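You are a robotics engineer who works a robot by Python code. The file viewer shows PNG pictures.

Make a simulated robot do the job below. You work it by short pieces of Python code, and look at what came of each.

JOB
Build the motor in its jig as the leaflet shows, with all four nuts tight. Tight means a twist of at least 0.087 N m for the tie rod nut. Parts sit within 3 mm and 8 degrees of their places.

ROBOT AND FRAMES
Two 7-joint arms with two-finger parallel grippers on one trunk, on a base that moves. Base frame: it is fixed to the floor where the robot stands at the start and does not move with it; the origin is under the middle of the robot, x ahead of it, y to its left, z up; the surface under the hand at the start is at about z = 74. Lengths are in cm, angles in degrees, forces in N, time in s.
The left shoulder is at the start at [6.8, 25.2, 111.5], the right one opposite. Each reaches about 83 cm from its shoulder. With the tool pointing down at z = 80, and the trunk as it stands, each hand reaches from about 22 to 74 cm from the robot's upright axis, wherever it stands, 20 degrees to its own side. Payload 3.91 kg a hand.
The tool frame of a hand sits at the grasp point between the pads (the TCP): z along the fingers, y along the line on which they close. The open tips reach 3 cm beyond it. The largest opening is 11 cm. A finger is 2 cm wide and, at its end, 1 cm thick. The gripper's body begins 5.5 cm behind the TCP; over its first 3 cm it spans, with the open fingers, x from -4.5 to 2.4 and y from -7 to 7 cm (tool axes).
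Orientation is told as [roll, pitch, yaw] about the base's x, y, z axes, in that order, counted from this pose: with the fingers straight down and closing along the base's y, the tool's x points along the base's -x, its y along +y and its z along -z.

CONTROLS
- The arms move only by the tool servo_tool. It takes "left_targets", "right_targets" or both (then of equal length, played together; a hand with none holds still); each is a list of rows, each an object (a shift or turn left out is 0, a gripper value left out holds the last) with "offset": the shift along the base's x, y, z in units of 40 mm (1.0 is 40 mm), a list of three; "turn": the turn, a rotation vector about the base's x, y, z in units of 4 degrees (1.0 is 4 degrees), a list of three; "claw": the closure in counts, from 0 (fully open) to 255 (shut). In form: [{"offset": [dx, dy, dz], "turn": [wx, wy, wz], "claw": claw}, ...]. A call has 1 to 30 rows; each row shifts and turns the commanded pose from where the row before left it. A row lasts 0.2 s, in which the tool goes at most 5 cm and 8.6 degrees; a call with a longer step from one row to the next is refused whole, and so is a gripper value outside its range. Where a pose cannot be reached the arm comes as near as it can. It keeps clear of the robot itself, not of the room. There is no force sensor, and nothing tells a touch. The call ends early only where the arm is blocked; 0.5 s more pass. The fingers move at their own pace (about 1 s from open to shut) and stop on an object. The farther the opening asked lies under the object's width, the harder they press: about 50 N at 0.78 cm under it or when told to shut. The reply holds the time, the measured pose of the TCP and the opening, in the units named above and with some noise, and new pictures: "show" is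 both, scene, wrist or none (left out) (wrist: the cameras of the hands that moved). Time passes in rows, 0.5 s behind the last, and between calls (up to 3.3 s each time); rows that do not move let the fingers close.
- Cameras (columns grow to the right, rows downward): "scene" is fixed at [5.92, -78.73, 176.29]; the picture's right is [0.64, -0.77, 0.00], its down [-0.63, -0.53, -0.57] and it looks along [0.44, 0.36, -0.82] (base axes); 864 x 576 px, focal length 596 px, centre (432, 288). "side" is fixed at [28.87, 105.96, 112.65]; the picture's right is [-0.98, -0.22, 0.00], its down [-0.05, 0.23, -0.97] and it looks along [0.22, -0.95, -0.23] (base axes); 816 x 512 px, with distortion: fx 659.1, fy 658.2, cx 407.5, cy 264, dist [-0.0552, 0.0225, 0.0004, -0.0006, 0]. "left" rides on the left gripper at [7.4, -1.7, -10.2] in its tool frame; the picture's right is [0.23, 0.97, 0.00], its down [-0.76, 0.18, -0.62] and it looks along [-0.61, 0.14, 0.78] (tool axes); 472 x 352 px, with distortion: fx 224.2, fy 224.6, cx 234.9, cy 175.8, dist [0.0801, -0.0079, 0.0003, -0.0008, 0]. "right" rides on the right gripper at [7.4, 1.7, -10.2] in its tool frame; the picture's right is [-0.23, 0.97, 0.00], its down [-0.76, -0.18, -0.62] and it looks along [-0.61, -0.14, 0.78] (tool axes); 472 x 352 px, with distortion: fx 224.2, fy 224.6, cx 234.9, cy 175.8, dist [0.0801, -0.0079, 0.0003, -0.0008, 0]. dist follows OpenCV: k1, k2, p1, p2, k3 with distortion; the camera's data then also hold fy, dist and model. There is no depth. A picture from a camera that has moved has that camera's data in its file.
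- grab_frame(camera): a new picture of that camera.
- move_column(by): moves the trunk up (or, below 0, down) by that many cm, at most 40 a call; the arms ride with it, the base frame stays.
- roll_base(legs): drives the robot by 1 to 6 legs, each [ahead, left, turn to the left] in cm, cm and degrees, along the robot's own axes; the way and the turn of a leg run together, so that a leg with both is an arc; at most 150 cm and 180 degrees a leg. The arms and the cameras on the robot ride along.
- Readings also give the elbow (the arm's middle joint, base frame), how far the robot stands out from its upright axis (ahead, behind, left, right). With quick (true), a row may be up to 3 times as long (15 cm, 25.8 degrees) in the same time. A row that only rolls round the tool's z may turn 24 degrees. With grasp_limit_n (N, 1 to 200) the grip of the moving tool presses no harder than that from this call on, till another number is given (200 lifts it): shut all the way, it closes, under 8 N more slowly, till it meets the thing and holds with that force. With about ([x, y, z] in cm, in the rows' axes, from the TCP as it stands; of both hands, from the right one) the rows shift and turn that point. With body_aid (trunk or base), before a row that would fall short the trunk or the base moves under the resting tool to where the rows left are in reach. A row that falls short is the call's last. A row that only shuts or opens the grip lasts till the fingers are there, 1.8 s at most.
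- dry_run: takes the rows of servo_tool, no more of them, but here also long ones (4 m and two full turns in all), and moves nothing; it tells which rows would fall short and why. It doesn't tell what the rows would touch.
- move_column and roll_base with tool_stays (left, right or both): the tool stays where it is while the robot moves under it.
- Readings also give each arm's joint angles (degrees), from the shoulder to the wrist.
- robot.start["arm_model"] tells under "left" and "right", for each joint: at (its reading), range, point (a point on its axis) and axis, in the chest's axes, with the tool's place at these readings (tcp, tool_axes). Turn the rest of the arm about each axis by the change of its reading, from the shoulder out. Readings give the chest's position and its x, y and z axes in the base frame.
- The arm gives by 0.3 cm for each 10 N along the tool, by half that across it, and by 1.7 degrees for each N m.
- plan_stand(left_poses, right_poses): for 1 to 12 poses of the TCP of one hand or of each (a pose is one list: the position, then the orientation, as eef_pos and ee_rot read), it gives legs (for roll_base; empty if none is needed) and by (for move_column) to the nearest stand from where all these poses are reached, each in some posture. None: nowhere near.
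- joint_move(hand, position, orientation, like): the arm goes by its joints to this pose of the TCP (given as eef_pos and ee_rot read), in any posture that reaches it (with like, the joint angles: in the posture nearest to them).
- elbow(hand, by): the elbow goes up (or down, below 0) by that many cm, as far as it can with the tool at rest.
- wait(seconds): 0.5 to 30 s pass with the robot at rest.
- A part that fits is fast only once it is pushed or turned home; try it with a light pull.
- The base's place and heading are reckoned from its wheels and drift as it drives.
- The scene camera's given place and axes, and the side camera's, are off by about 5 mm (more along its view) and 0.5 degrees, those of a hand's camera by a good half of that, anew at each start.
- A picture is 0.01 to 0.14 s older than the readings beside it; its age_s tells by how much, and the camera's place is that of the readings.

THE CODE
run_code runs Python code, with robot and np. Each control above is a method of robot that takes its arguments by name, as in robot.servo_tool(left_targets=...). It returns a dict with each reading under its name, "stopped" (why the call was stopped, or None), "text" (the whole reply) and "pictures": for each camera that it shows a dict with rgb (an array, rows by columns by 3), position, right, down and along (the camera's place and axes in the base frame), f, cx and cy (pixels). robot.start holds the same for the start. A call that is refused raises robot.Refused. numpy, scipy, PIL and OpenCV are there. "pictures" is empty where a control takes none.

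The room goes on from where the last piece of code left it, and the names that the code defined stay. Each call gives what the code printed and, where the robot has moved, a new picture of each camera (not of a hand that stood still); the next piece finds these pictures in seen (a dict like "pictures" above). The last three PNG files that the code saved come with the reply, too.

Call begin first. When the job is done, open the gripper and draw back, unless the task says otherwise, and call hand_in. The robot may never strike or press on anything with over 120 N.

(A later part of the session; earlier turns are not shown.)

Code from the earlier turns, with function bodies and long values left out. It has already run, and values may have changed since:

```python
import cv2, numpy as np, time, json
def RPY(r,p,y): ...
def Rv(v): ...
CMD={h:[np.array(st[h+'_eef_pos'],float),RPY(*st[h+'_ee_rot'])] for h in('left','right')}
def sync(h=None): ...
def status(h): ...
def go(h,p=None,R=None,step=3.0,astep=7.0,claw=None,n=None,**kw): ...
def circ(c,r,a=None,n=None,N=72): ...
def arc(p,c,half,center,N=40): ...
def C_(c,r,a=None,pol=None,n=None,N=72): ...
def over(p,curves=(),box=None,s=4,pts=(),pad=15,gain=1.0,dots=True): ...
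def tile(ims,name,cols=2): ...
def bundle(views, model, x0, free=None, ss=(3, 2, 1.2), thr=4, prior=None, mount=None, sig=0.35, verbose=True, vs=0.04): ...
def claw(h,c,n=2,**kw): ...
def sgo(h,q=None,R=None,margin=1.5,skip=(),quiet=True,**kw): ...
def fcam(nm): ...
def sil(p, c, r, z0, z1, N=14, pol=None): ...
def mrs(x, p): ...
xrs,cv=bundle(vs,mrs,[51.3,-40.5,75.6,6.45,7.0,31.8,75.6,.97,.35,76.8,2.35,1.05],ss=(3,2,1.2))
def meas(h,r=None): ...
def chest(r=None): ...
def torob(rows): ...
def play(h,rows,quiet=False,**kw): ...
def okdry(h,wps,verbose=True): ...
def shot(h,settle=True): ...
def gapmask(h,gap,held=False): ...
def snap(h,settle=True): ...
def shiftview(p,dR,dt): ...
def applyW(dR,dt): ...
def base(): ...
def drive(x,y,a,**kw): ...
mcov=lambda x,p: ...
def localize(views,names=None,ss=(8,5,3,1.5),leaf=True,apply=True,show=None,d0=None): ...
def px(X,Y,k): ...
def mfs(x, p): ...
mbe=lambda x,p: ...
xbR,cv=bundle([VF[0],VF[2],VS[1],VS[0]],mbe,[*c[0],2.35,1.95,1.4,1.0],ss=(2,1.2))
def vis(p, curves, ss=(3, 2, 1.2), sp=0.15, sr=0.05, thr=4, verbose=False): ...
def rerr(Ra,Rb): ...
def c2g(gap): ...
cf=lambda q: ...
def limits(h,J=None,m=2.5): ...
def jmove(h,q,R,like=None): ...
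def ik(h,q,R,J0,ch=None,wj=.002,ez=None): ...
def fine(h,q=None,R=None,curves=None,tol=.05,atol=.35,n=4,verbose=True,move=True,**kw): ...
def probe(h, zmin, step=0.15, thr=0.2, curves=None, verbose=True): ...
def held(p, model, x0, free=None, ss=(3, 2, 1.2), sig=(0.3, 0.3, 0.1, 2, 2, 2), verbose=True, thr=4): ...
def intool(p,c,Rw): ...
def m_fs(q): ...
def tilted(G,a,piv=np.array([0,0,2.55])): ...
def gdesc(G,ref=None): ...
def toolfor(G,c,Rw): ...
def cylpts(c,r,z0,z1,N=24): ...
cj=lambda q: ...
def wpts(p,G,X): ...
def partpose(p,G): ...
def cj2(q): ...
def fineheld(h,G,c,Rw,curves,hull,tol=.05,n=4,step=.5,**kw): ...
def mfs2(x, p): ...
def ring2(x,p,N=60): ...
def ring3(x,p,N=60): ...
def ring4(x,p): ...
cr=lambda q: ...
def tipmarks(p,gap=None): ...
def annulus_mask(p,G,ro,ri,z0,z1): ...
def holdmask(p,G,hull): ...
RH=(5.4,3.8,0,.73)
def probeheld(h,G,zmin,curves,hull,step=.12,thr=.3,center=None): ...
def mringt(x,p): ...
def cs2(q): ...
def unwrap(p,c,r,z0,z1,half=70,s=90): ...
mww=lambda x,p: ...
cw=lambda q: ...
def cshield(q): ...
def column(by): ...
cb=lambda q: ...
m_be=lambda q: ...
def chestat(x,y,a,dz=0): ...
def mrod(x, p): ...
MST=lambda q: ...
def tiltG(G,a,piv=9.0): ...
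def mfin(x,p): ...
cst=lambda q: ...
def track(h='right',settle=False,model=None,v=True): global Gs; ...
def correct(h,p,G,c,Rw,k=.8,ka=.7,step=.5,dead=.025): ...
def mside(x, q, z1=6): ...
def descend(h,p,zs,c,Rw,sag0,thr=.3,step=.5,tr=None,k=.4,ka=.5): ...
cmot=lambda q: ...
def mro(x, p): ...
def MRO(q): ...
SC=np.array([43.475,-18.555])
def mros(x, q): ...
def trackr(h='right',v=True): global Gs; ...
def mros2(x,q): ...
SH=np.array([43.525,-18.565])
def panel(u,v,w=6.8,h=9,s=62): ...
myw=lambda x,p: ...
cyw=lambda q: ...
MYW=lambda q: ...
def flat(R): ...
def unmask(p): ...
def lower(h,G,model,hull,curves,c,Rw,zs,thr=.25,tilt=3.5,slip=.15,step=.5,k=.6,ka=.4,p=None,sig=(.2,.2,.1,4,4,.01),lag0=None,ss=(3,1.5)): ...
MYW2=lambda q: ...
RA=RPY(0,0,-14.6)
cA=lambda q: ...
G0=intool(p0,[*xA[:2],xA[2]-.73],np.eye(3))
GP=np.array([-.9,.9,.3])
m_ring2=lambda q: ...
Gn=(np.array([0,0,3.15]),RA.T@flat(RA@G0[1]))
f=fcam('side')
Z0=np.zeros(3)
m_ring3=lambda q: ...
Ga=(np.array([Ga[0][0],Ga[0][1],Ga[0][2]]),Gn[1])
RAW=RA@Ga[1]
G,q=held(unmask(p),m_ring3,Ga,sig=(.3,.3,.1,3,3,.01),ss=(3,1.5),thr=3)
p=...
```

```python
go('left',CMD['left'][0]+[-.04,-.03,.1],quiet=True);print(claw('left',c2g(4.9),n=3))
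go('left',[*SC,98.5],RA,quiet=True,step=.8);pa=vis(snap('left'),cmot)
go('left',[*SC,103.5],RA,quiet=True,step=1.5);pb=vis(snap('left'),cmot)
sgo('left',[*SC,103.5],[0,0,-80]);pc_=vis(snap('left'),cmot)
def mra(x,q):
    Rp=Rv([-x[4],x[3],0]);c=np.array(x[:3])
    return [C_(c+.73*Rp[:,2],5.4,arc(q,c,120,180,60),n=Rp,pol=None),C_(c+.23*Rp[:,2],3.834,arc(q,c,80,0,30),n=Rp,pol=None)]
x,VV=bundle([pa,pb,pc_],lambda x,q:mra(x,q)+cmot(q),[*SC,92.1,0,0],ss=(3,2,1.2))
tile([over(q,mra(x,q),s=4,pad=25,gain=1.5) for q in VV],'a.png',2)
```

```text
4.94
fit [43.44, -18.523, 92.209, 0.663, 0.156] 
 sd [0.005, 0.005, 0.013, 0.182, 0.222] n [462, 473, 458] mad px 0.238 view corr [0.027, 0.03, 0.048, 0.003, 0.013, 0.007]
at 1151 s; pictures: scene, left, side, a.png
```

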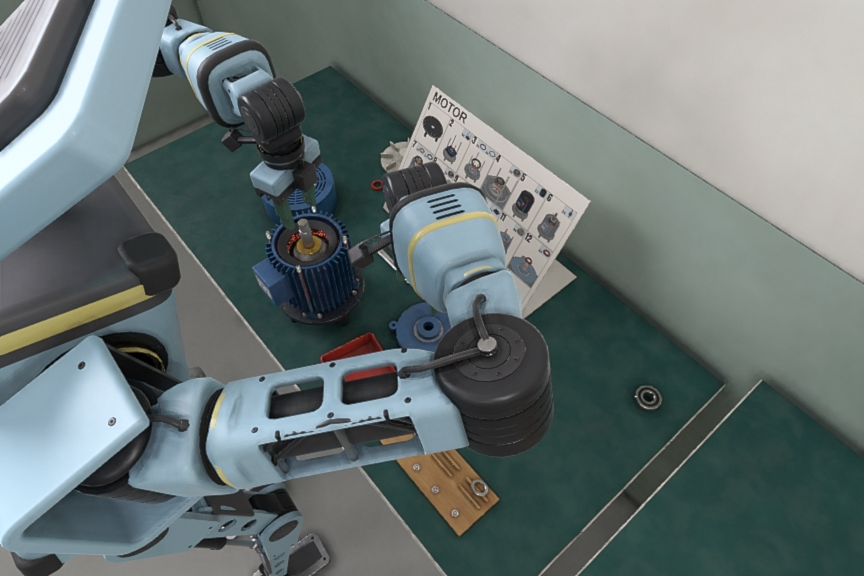

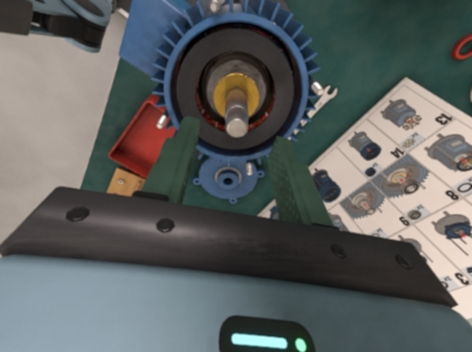

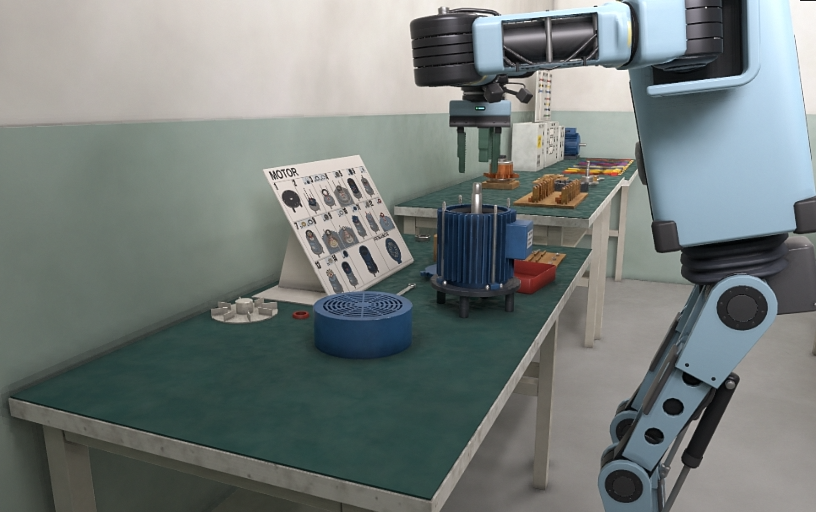

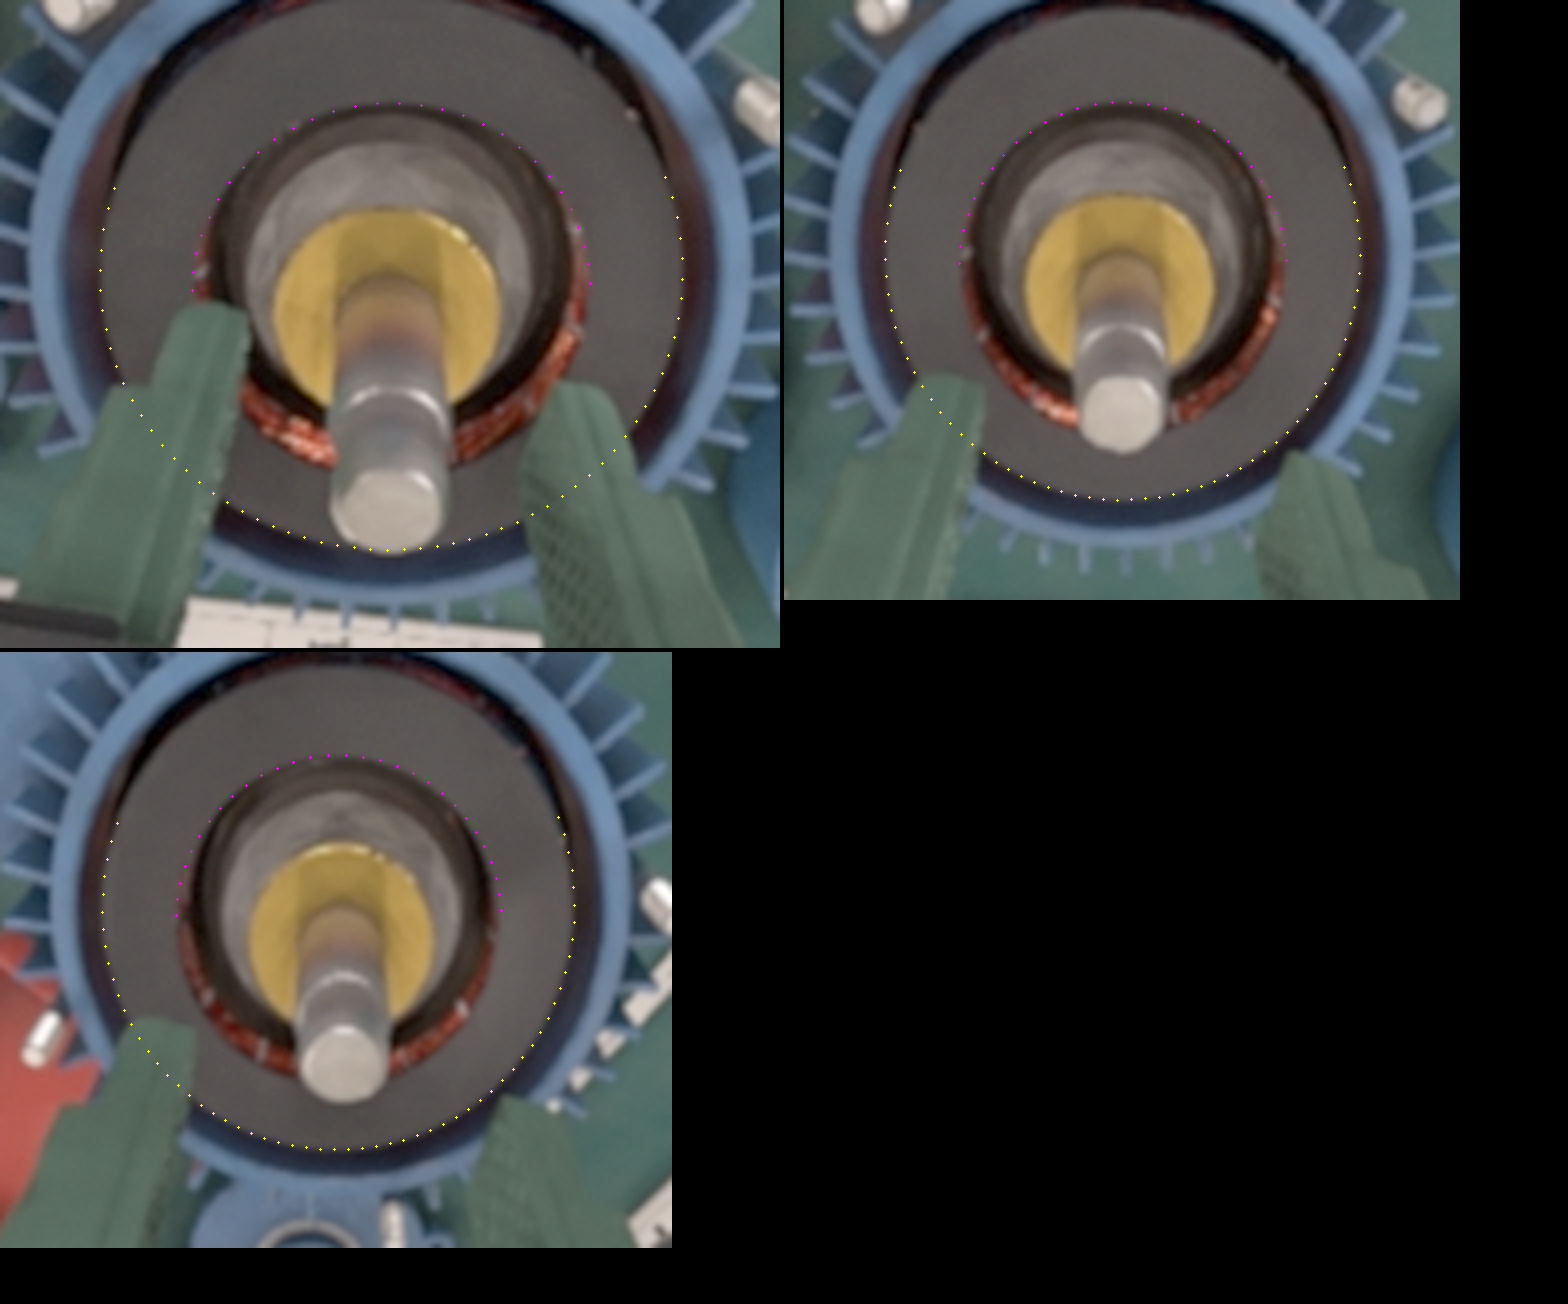

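```python
sgo('left',[48,-2,104],[0,0,-40]);sgo('left',[52,10,104],[0,-10,-10]);claw('left',c2g(7),grasp_limit_n=200)
for st in [(8,-40,-10,0),(7.5,-44,-10,0),(7.5,-44,0,0),(7.5,-44,10,0)]:
    ch=chestat(*st);print(st)
    for q in ([66.5,-80.6,77.5],[66.5,-80.6,90]):
        J,e,el=ik('right',np.array(q),[0,0,-10],[90,50,-85,70,85,-75,12],ch);print('  ',q,np.round(J),round(e,2),np.round(el))
status('right')
```

```text
(8, -40, -10, 0)
   [66.5, -80.6, 77.5] [ 79.   9. -86.  11.  84. -61.   2.] 2.38 [ 36. -73. 110.]
   [66.5, -80.6, 90] [ 90.  17. -87.  26.  85. -78.  10.] 0.0 [ 37. -78. 116.]
(7.5, -44, -10, 0)
   [66.5, -80.6, 77.5] [ 79.   5. -88.  11.  85. -61.   6.] 2.15 [ 36. -75. 110.]
   [66.5, -80.6, 90] [ 90.  15. -87.  30.  84. -78.  16.] 0.0 [ 36. -81. 116.]
(7.5, -44, 0, 0)
   [66.5, -80.6, 77.5] [ 77.  25. -87.  31.  84. -65.  16.] 0.0 [ 39. -81. 110.]
   [66.5, -80.6, 90] [ 88.  38. -87.  57.  83. -77.  29.] 0.0 [ 37. -88. 116.]
(7.5, -44, 10, 0)
   [66.5, -80.6, 77.5] [ 74.  47. -88.  55.  84. -62.  29.] 0.0 [ 40. -87. 111.]
   [66.5, -80.6, 90] [ 86.  57. -87.  73.  84. -75.  36.] 0.0 [ 39. -91. 117.]
right pos [ 44.14 -44.88 103.53] rpy [  0.1  -0.3 -10.1] gap 6.93 err [0.14 0.12 0.03] [ 0.05 -0.31  0.03] J [118.3, 38.5, -109.4, 112.0, 96.7, -76.3, 70.2] t 1155.4
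at 1155 s; pictures: scene, left, side
```

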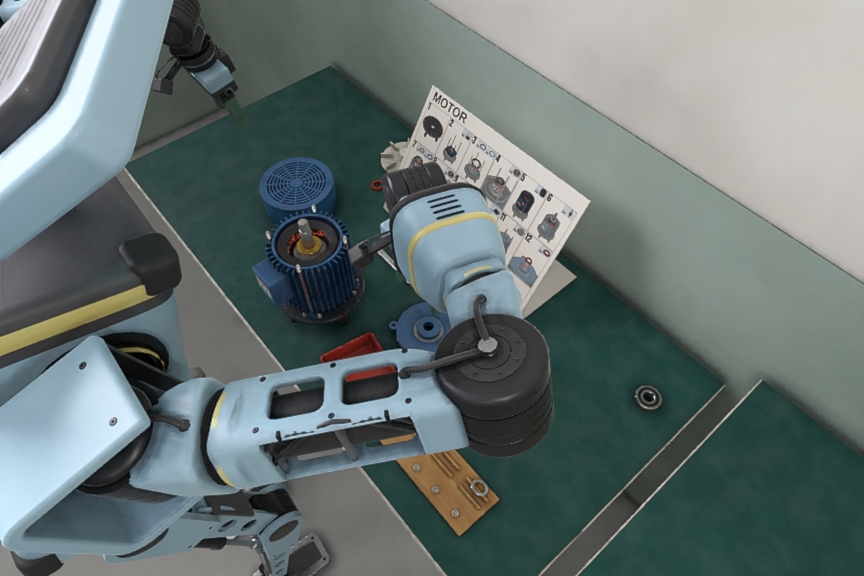

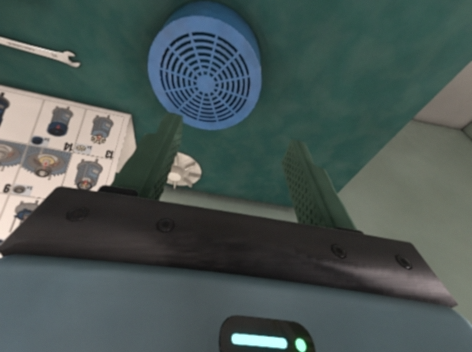

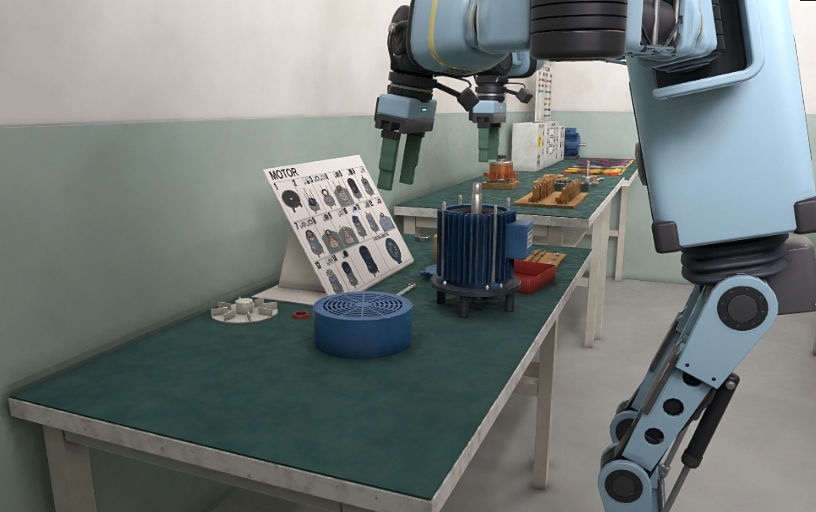

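```python
drive(7.3,-42,0);column(-7);status('left');status('right')
claw('right',c2g(6))
sgo('right',[55,-72,95],[0,-5,-5]);p1=snap('right')
sgo('right',[62,-76,88],[0,-10,-35]);p2=snap('right')
sgo('right',[66.5,-80.6,83],[0,0,-5]);p3=snap('right');status('right')
xb2,VV=bundle([p1,p2,p3],mbe,xbR,free=[0,1,2],ss=(10,6,3,1.5))
tile([over(p,mbe(xb2,p),s=6,pad=20) for p in VV],'a.png',3)
```

```text
drive None t 1158.8 [  6.97 -42.42   0.03] [8.02, -42.3, 123.8]
column None [11.4, -42.22, 116.57] [105.8, 82.2, -66.7, 126.1, 90.5, -94.9, 44.1] [134.5, 41.8, -100.4, 118.0, 104.0, -85.6, 73.7]
left pos [ 47.41  -3.24 103.77] rpy [ -0.2 -10.2   0.8] gap 7.0 err [0. 0. 0.] [0. 0. 0.] J [105.8, 82.2, -66.7, 126.1, 90.5, -94.9, 44.1] t 1160.6
right pos [ 49.77 -58.51 103.64] rpy [ 0.1 -0.2  0.5] gap 6.93 err [0. 0. 0.] [0. 0. 0.] J [134.5, 41.8, -100.4, 118.0, 104.0, -85.6, 73.7] t 1160.6
right pos [ 66.47 -80.64  82.91] rpy [-0.1  0.  -5.2] gap 6.06 err [-0.03 -0.04 -0.09] [-0.1   0.01 -0.07] J [110.8, 44.9, -108.1, 67.6, 95.4, -69.3, 27.3] t 1168.0
fit [66.223, -80.653, 75.381, 2.35, 1.925, 1.427, 1.005] 
 sd [0.03, 0.027, 0.041] n [68, 100, 102] mad px 0.171 view corr [0.034, 0.031, 0.018, 0.008, 0.007, 0.003]
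at 1168 s; pictures: scene, right, left, side, a.png
```

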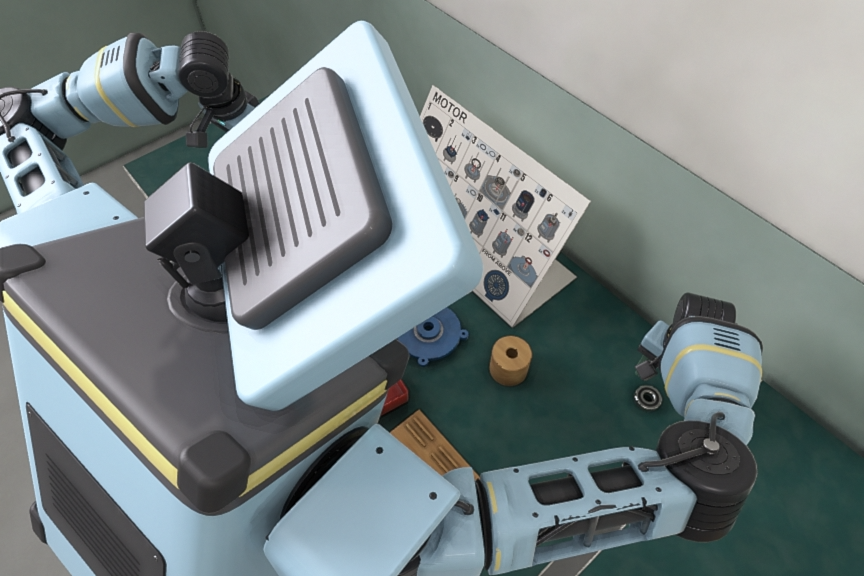

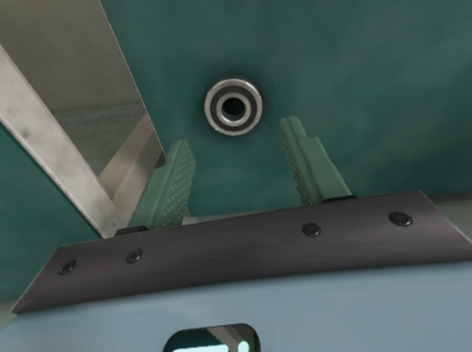

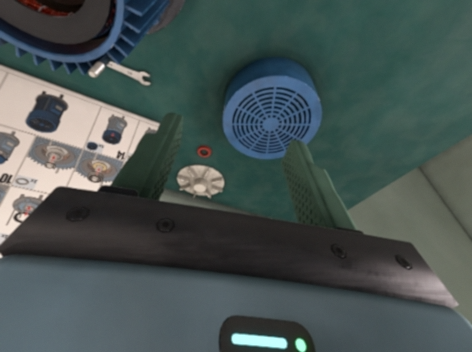

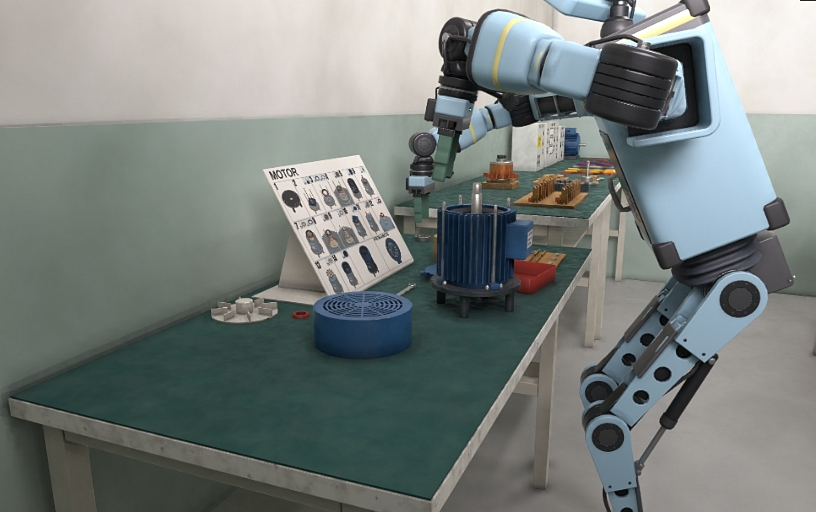

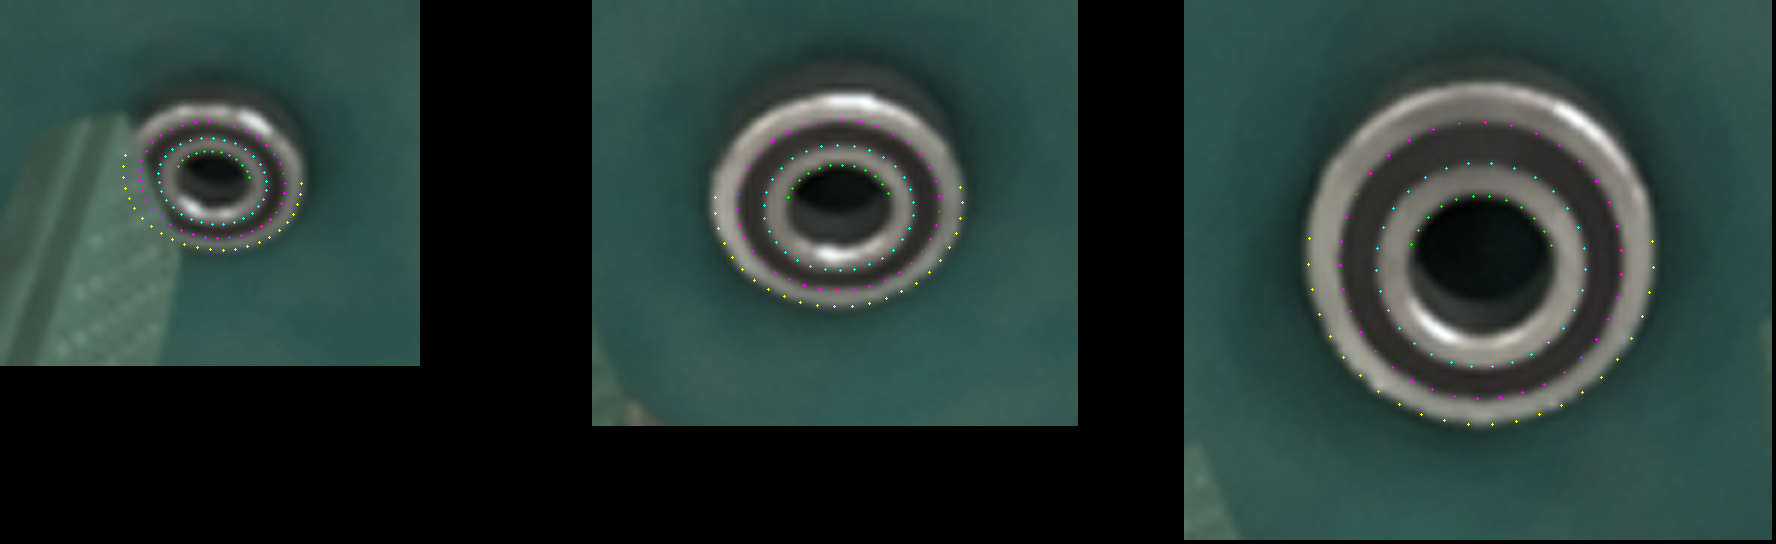

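```python
RB=RPY(0,0,-5);cb=lambda q:mbe(xb2,q)
p=fine('right',[*xb2[:2],79.5],RB,curves=cb,step=1)
p=fine('right',[*xb2[:2],77.38],RB,curves=cb,step=.5,tol=.04);p0=p
print(claw('right',c2g(5.0)));print(claw('right',255,n=3,grasp_limit_n=30))
MBE=lambda q:mbe([0,0,1.4,*xbR[3:]],q)
p=snap('right');G0=intool(p0,[*xb2[:2],xb2[2]-1.4],np.eye(3));G,q=held(p,MBE,G0,sig=(.2,.2,.05,.3,.3,.01));gdesc(G0);gdesc(G)
go('right',CMD['right'][0]+[0,0,1.5],step=.5,quiet=True);go('right',CMD['right'][0]+[0,0,8],step=2,quiet=True)
p=snap('right');Gb2,q=held(p,MBE,G,sig=(.2,.2,.05,2,2,.01));gdesc(Gb2)
tile([over(q,MBE(q),s=9,pad=25)],'a.png',1)
```

```text
fine right [ 66.22 -80.65  79.5 ] err [-0.007, -0.038, -0.054] [ 0.02 -0.02 -0.12] it 1 mad 0.34 n 102 [106.7, 43.8, -107.7, 65.3, 94.4, -66.1, 26.7] [38.53, -88.32, 110.86]
fine right [ 66.22 -80.65  77.38] err [0.028, 0.009, -0.068] [-0.05  0.01 -0.04] it 0 mad 0.34 n 102 [104.9, 41.9, -109.3, 62.4, 95.6, -63.4, 25.5] [38.95, -87.61, 110.0]
5.01
4.63
held t [0.031, 0.023, 3.319] rot vs nominal [-0.02 -0.03 -0.  ] n 90 mad 0.29
  t [0.027, -0.008, 3.331] axis in tool [0.0, -0.05] lug az 174.96
  t [0.031, 0.023, 3.319] axis in tool [0.04, -0.03] lug az 174.96
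held t [0.033, 0.02, 3.315] rot vs nominal [-0.11 -0.08 -0.  ] n 90 mad 0.36
  t [0.033, 0.02, 3.315] axis in tool [0.13, 0.07] lug az 174.96
at 1178 s; pictures: scene, right, side, a.png
```

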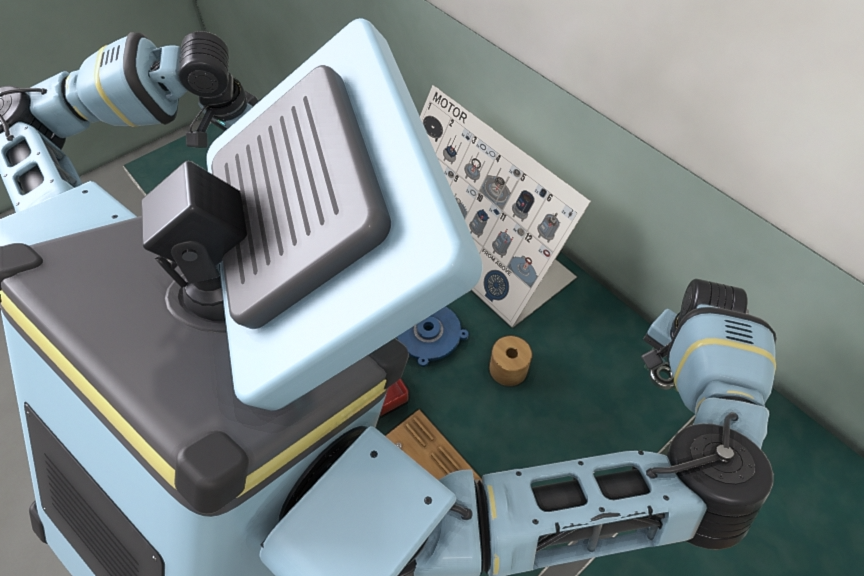

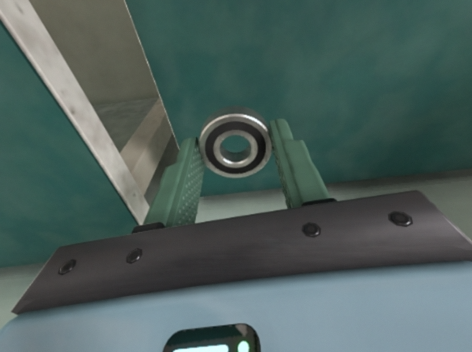

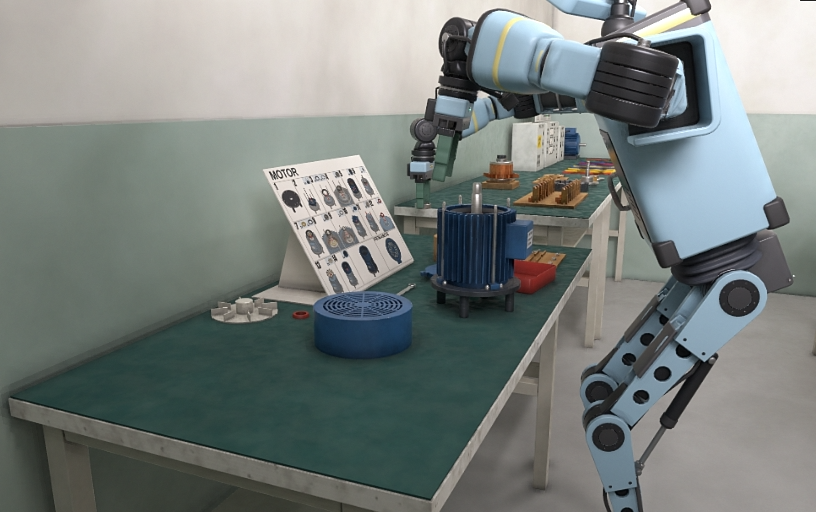

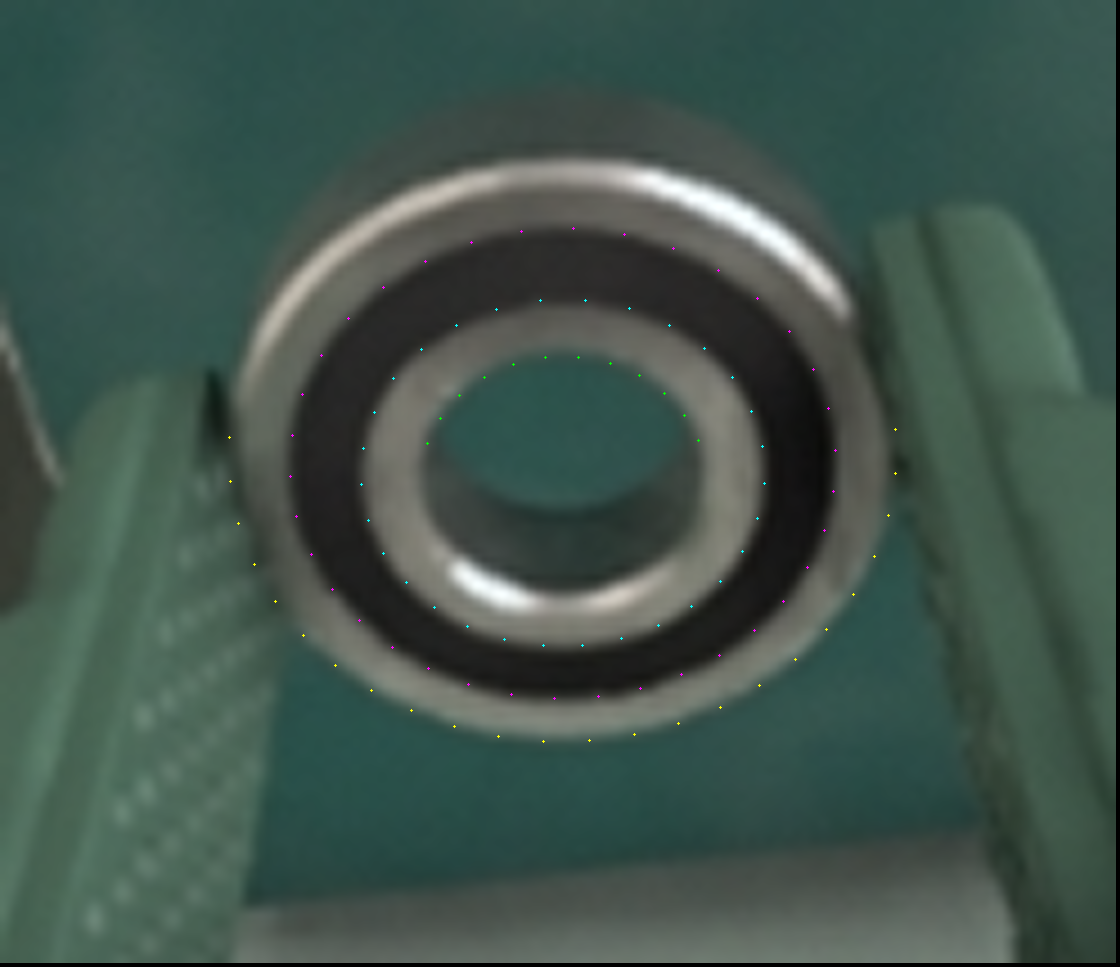

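```python
sgo('right',[50,-62,104],[0,0,0]);column(6.5);drive(5.3,-20,-10.3)
Gb2=(np.array([.03,.02,3.32]),RB.T@flat(RB@Gb2[1]));BH2=[cylpts([0,0],2.4,0,1.45)]
p1=holdmask(snap('right'),Gb2,BH2)
sgo('right',[43,-24,105],[0,0,-10]);p2=holdmask(snap('right'),Gb2,BH2)
LAND={'motor':lambda q:cmot(q),'rshield':lambda p:mrs(xrs,p)}
C,V=localize([p1,p2],show='a.png',ss=(8,5,3,2,1.5));sync();status('right')
```

```text
column None [8.03, -42.28, 123.37] [91.2, 79.0, -76.3, 121.4, 81.5, -84.4, 43.0] [120.0, 43.9, -109.2, 113.3, 97.1, -78.2, 66.8]
drive None t 1185.6 [  5.6  -19.31  -9.87] [6.65, -20.15, 123.32]
Traceback (most recent call last):
  File "code133", line 6, in <module>
    C,V=localize([p1,p2],show='a.png',ss=(8,5,3,2,1.5));sync();status('right')
        ~~~~~~~~^^^^^^^^^^^^^^^^^^^^^^^^^^^^^^^^^^^^^^^
  File "code33", line 16, in localize
    LO=[leafobs(q,12 if s>3 else 5) if leaf else None for q in C]
        ~~~~~~~^^^^^^^^^^^^^^^^^^^^
  File "code22", line 5, in leafobs
    g,mm=rectg(p,LEAF['pl'],p.get('hand','x'))
         ~~~~~^^^^^^^^^^^^^^^^^^^^^^^^^^^^^^^^
  File "code10", line 22, in rectg
    a,b=np.meshgrid(np.arange(42*SC)/SC,np.arange(31*SC)/SC)
                    ~~~~~~~~~^^^^^^^
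ValueError: The truth value of an array with more than one element is ambiguous. Use a.any() or a.all()
at 1189 s; pictures: scene, right, left, side
```

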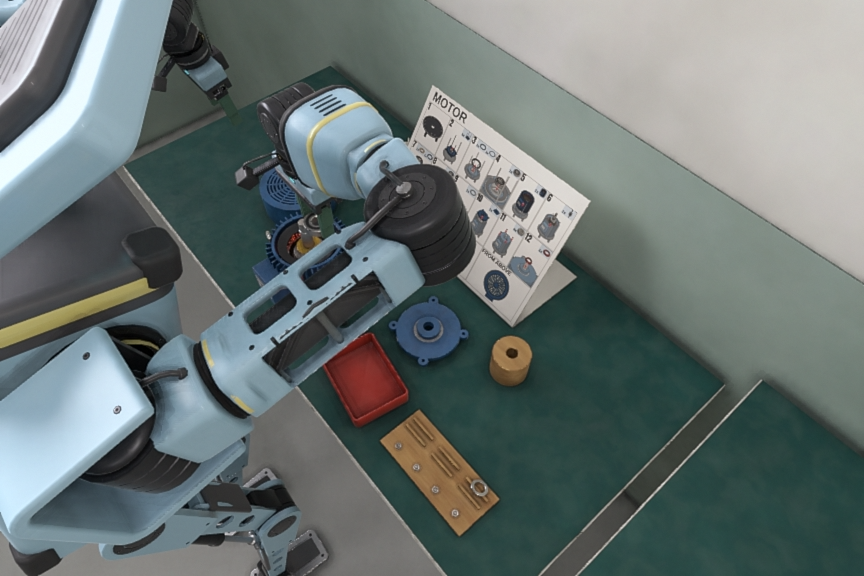

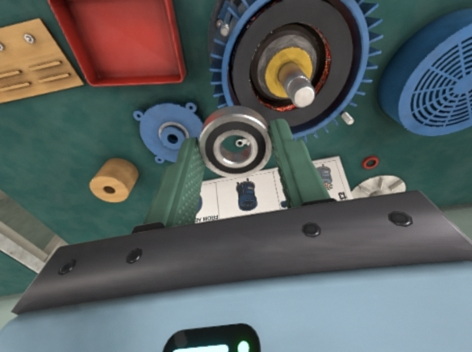

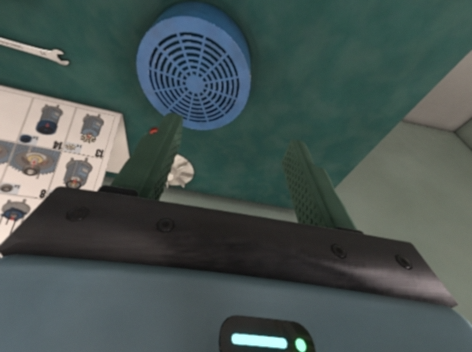

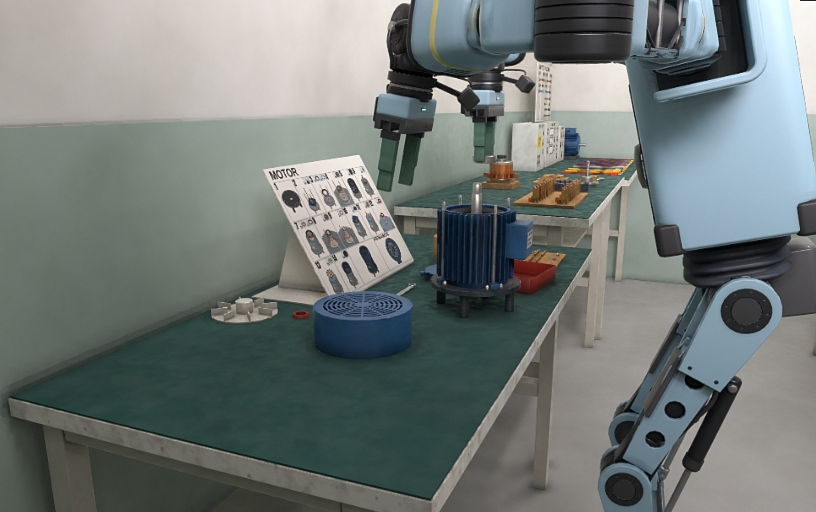

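```python
AX=SC.copy();SC=14
import types,dis
mine={'RS','RS2','RR','RW','RA','RB','A','G','G0','V','C','z','q','R','x','f','p','hit','m','off','J0','Z0','GP','YP','SH','YH','VV','Gs','Ga','Gn','pl','pa','pb','pc','pR','r','ims','x0','z0','wps','e','J','el','ch','st','i','v','k','zt','zy','why','uv','c','im','az','yaw','dz','cst','cb','cA'}
def gl(co):
    s={i.argval for i in dis.get_instructions(co) if i.opname=='LOAD_GLOBAL'}
    for c_ in co.co_consts:
        if isinstance(c_,types.CodeType): s|=gl(c_)
    return s
for n_,f_ in list(globals().items()):
    if isinstance(f_,types.FunctionType) and f_.__globals__ is globals():
        s_=gl(f_.__code__)&mine
        if s_: print(n_,s_)
C,V=localize([p1,p2],show='a.png',ss=(8,5,3,2,1.5));sync();status('right')
```

```text
track {'Gs'}
descend {'Gs'}
trackr {'Gs'}
myw {'YP'}
MYW2 {'YP'}
m_ring2 {'GP'}
m_ring3 {'Z0'}
drift [-0.077, -0.152, -0.014] n 601 mad 0.203 view [[0.02, -0.04, 0.01, -0.03, -0.0, 0.02], [-0.02, 0.04, -0.0, -0.01, 0.02, -0.03]]
right pos [ 42.94 -23.95 105.36] rpy [ -0.1   0.1 -10.1] gap 4.63 err [0. 0. 0.] [0. 0. 0.] J [118.5, 9.2, -102.5, 103.2, 101.6, -77.3, 91.2] t 1188.7
at 1189 s; pictures: a.png
```

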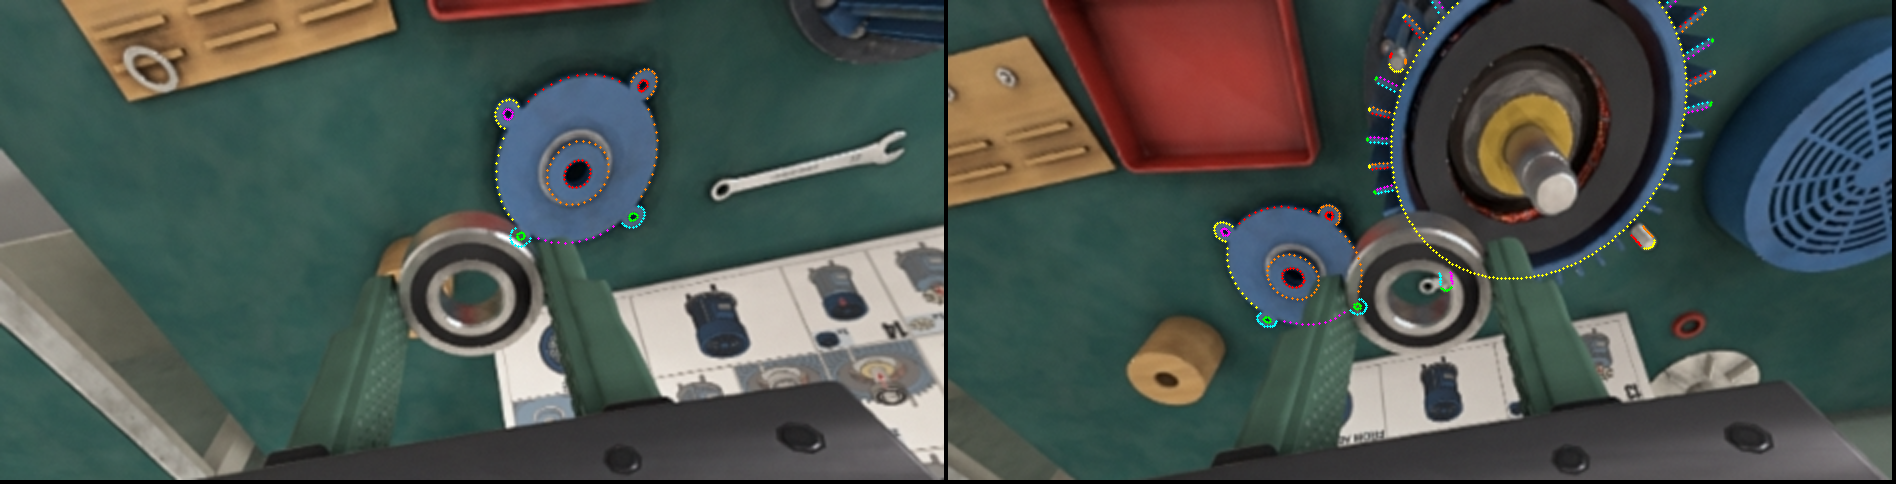

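```python
def mtip(x,q):
    c=np.array([x[0],x[1],x[2]])
    return sil(q,x,1.0,94.3,96.3,10)+sil(q,x,.86,x[2]-1.5,x[2]-.3,8)+[C_(c-[0,0,.1],.86,arc(q,c,70,180,16))]
VT=[]
for q,R in [([*(SH+[0,0]),108],[0,0,35]),([*SH,108],[0,0,-10])]:
    sgo('right',q,R);VT.append(vis(holdmask(snap('right'),Gb2,BH2),cmot))
xt,VV=bundle(VT+[vis(V[1],cmot)],lambda x,q:mtip(x,q)+cmot(q),[*SH,98.48],ss=(2,1.2))
SH=xt[:2].copy();RBW=RPY(0,0,-10)@Gb2[1]
p=fineheld('right',Gb2,[*SH,99.2],RBW,cmot,BH2,tol=.04,step=1)
BH3=BH2+[cylpts([0,0],1.1,0,7)]
MBE2=lambda q:[C_([0,0,1.4],xbR[4],arc(q,Z0,125,0,40),pol=[.6,.6,.6]),C_([0,0,1.4],xbR[5],arc(q,Z0,110,0,30),pol=[-.6,-.6,-.6])]
p,why=lower('right',Gb2,MBE2,BH3,cmot,SH,RBW,[98.6,98.2,97.5,96.9,96.7,96.5,96.3,96.1,95.8,95.4],sig=(.2,.2,.1,2,2,.01))
tile([over(p,[],box=(150,50,320,210),s=7,gain=1.2)],'a.png',1)
```

```text
fit [43.528, -18.573, 98.426] 
 sd [0.014, 0.006, 0.039] n [417, 386, 323] mad px 0.186 view corr [0.045, 0.056, 0.027, 0.018, 0.014, 0.028]
part at [43.463, -18.583, 99.198] err [-0.065, -0.009, -0.002] [ 0.02 -0.08  0.23] it 4 d [ 0.02 -0.07 -0.05] mad 0.18 n 364  [115.1, -0.2, -103.5, 95.0, 99.7, -75.8, 92.6]
z 99.20 off [-0.06, -0.01] tilt [-0.1, -0.0] in hand [-0.01, 0.0, -0.02] [-0.2, -0.4] lag [-0.02, -0.01, -0.0] 4.63
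z 98.66 off [-0.06, -0.03] tilt [-0.1, -0.1] in hand [-0.01, 0.0, -0.02] [-0.1, -0.4] lag [-0.05, -0.02, 0.06] 4.63
z 98.15 off [0.0, 0.03] tilt [-0.1, -0.1] in hand [-0.01, 0.0, -0.02] [-0.2, -0.4] lag [-0.03, 0.02, 0.01] 4.63
z 97.55 off [0.09, 0.09] tilt [-0.1, -0.0] in hand [-0.01, 0.0, -0.02] [-0.2, -0.4] lag [0.05, 0.09, 0.06] 4.63
z 96.86 off [0.01, 0.02] tilt [-0.1, -0.0] in hand [-0.01, 0.0, -0.02] [-0.2, -0.5] lag [0.03, 0.09, 0.02] 4.63
z 96.73 off [-0.06, -0.04] tilt [-0.1, 0.0] in hand [-0.01, 0.01, -0.02] [-0.2, -0.3] lag [-0.04, 0.03, 0.05] 4.63
z 96.47 off [0.03, -0.05] tilt [-0.1, -0.0] in hand [-0.01, 0.0, -0.02] [-0.2, -0.4] lag [0.01, -0.0, 0.02] 4.63
z 96.35 off [0.02, -0.03] tilt [0.0, -0.0] in hand [-0.01, 0.01, -0.01] [-0.4, -0.3] lag [0.02, -0.01, 0.07] 4.63
z 96.01 off [0.02, -0.03] tilt [-0.0, 0.0] in hand [-0.01, 0.01, -0.02] [-0.2, -0.3] lag [0.03, -0.02, -0.02] 4.63
z 95.87 off [0.01, -0.03] tilt [-0.1, -0.0] in hand [-0.01, 0.0, -0.02] [-0.2, -0.2] lag [0.03, -0.04, 0.05] 4.63
z 95.36 off [0.01, -0.02] tilt [-0.0, 0.0] in hand [-0.0, 0.0, -0.02] [-0.2, -0.2] lag [0.03, -0.05, 0.01] 4.63
at 1211 s; pictures: scene, right, side, a.png
```

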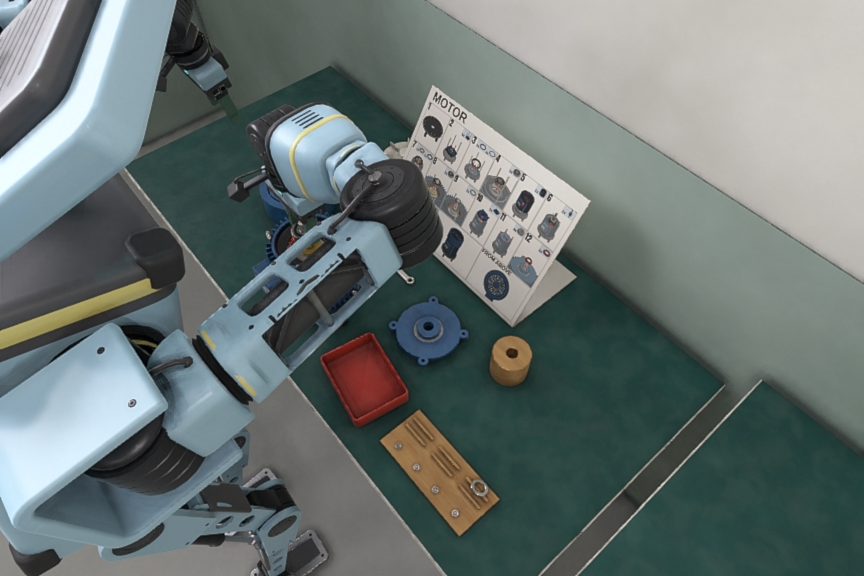

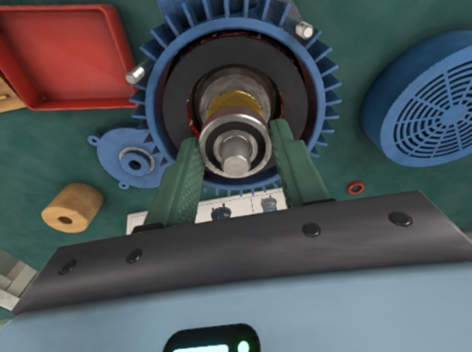

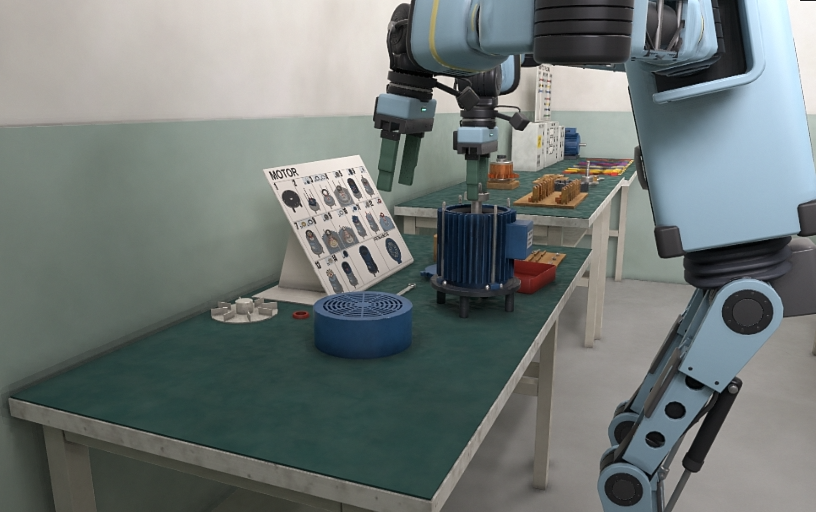

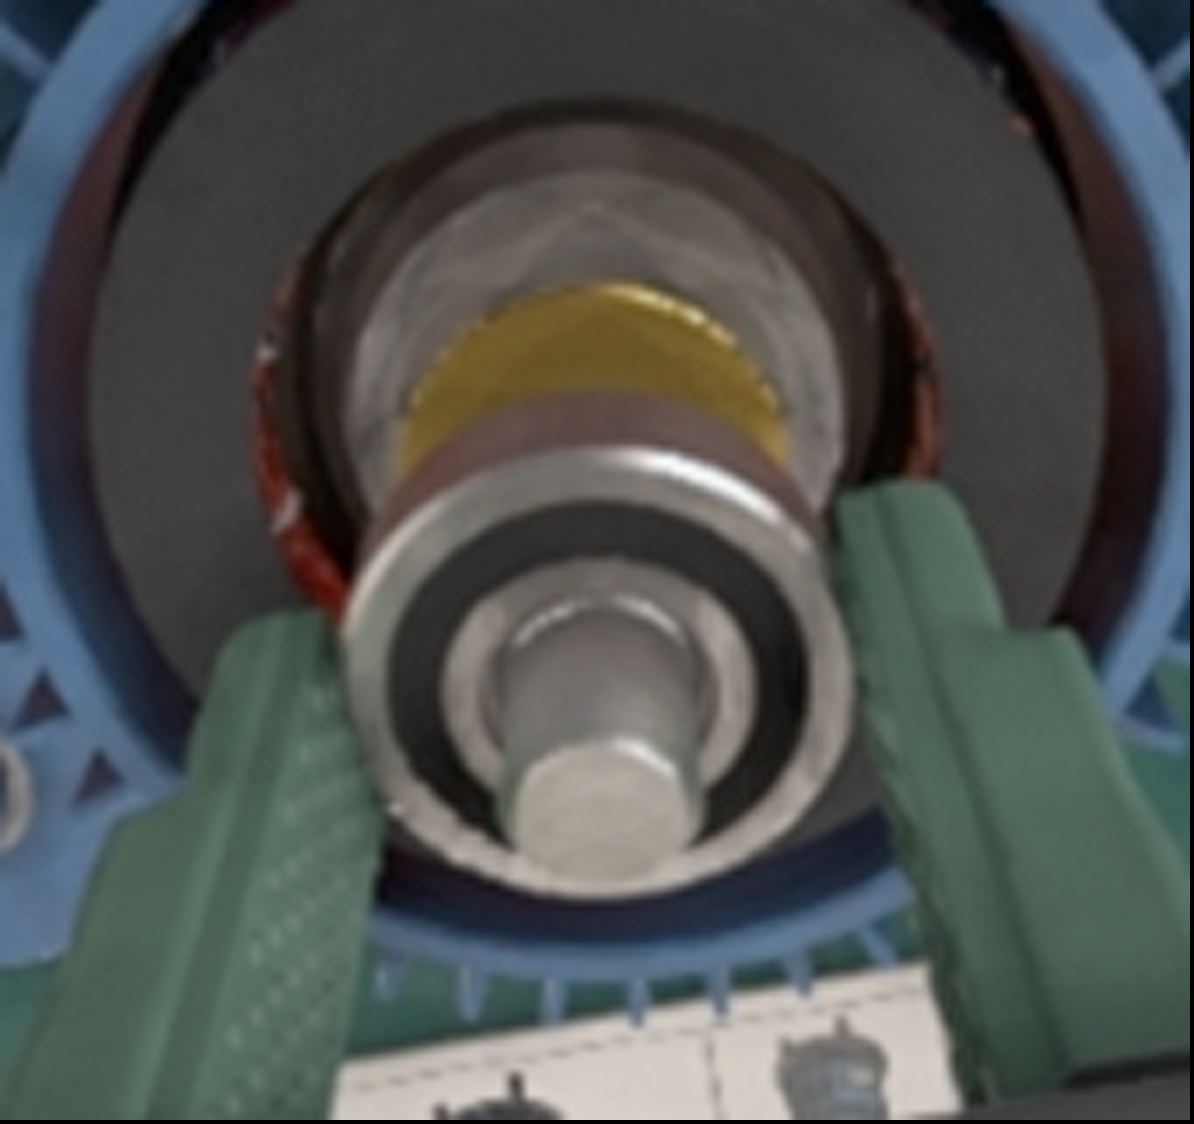

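```python
p,why=lower('right',Gb2,MBE2,BH3,cmot,SH,RBW,[94.8,94.2,93.6,93.1,92.75,92.5,92.3,92.15,92.0],sig=(.2,.2,.1,2,2,.01),thr=.3)
```

```text
z 95.37 off [0.01, -0.02] tilt [-0.0, 0.0] in hand [-0.0, 0.0, -0.02] [-0.2, -0.3] lag [0.04, -0.05, 0.02] 4.63
z 94.82 off [0.03, 0.05] tilt [-0.1, 0.1] in hand [-0.0, 0.01, -0.01] [-0.3, -0.1] lag [0.05, 0.02, 0.04] 4.63
z 94.17 off [0.02, 0.03] tilt [-0.1, 0.0] in hand [-0.01, 0.0, -0.02] [-0.1, -0.3] lag [0.05, 0.03, 0.01] 4.63
z 93.63 off [0.01, 0.04] tilt [-0.1, 0.0] in hand [-0.01, 0.0, -0.02] [-0.1, -0.4] lag [0.06, 0.05, 0.04] 4.63
z 93.11 off [-0.04, -0.02] tilt [-0.2, 0.0] in hand [-0.01, 0.0, -0.01] [-0.2, -0.4] lag [0.01, 0.01, 0.05] 4.63
z 92.77 off [-0.03, -0.02] tilt [-0.0, -0.0] in hand [-0.01, 0.01, -0.02] [-0.2, -0.2] lag [-0.0, -0.0, 0.06] 4.63
z 92.47 off [-0.03, -0.04] tilt [-0.1, -0.0] in hand [-0.01, 0.01, -0.01] [-0.3, -0.2] lag [-0.03, -0.03, 0.04] 4.63
z 92.35 off [-0.05, -0.0] tilt [-0.0, -0.0] in hand [-0.01, 0.0, -0.02] [-0.2, -0.2] lag [-0.06, -0.02, 0.09] 4.63
z 92.36 off [-0.02, 0.02] tilt [0.1, 0.0] in hand [-0.01, 0.0, -0.02] [-0.2, -0.2] lag [-0.06, 0.01, 0.3] 4.63
z 92.35 off [-0.01, -0.0] tilt [-0.1, -0.1] in hand [-0.01, 0.01, -0.01] [-0.2, -0.1] lag [-0.06, -0.01, 0.66] 4.63
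CONTACT
at 1221 s; pictures: scene, right, side
```

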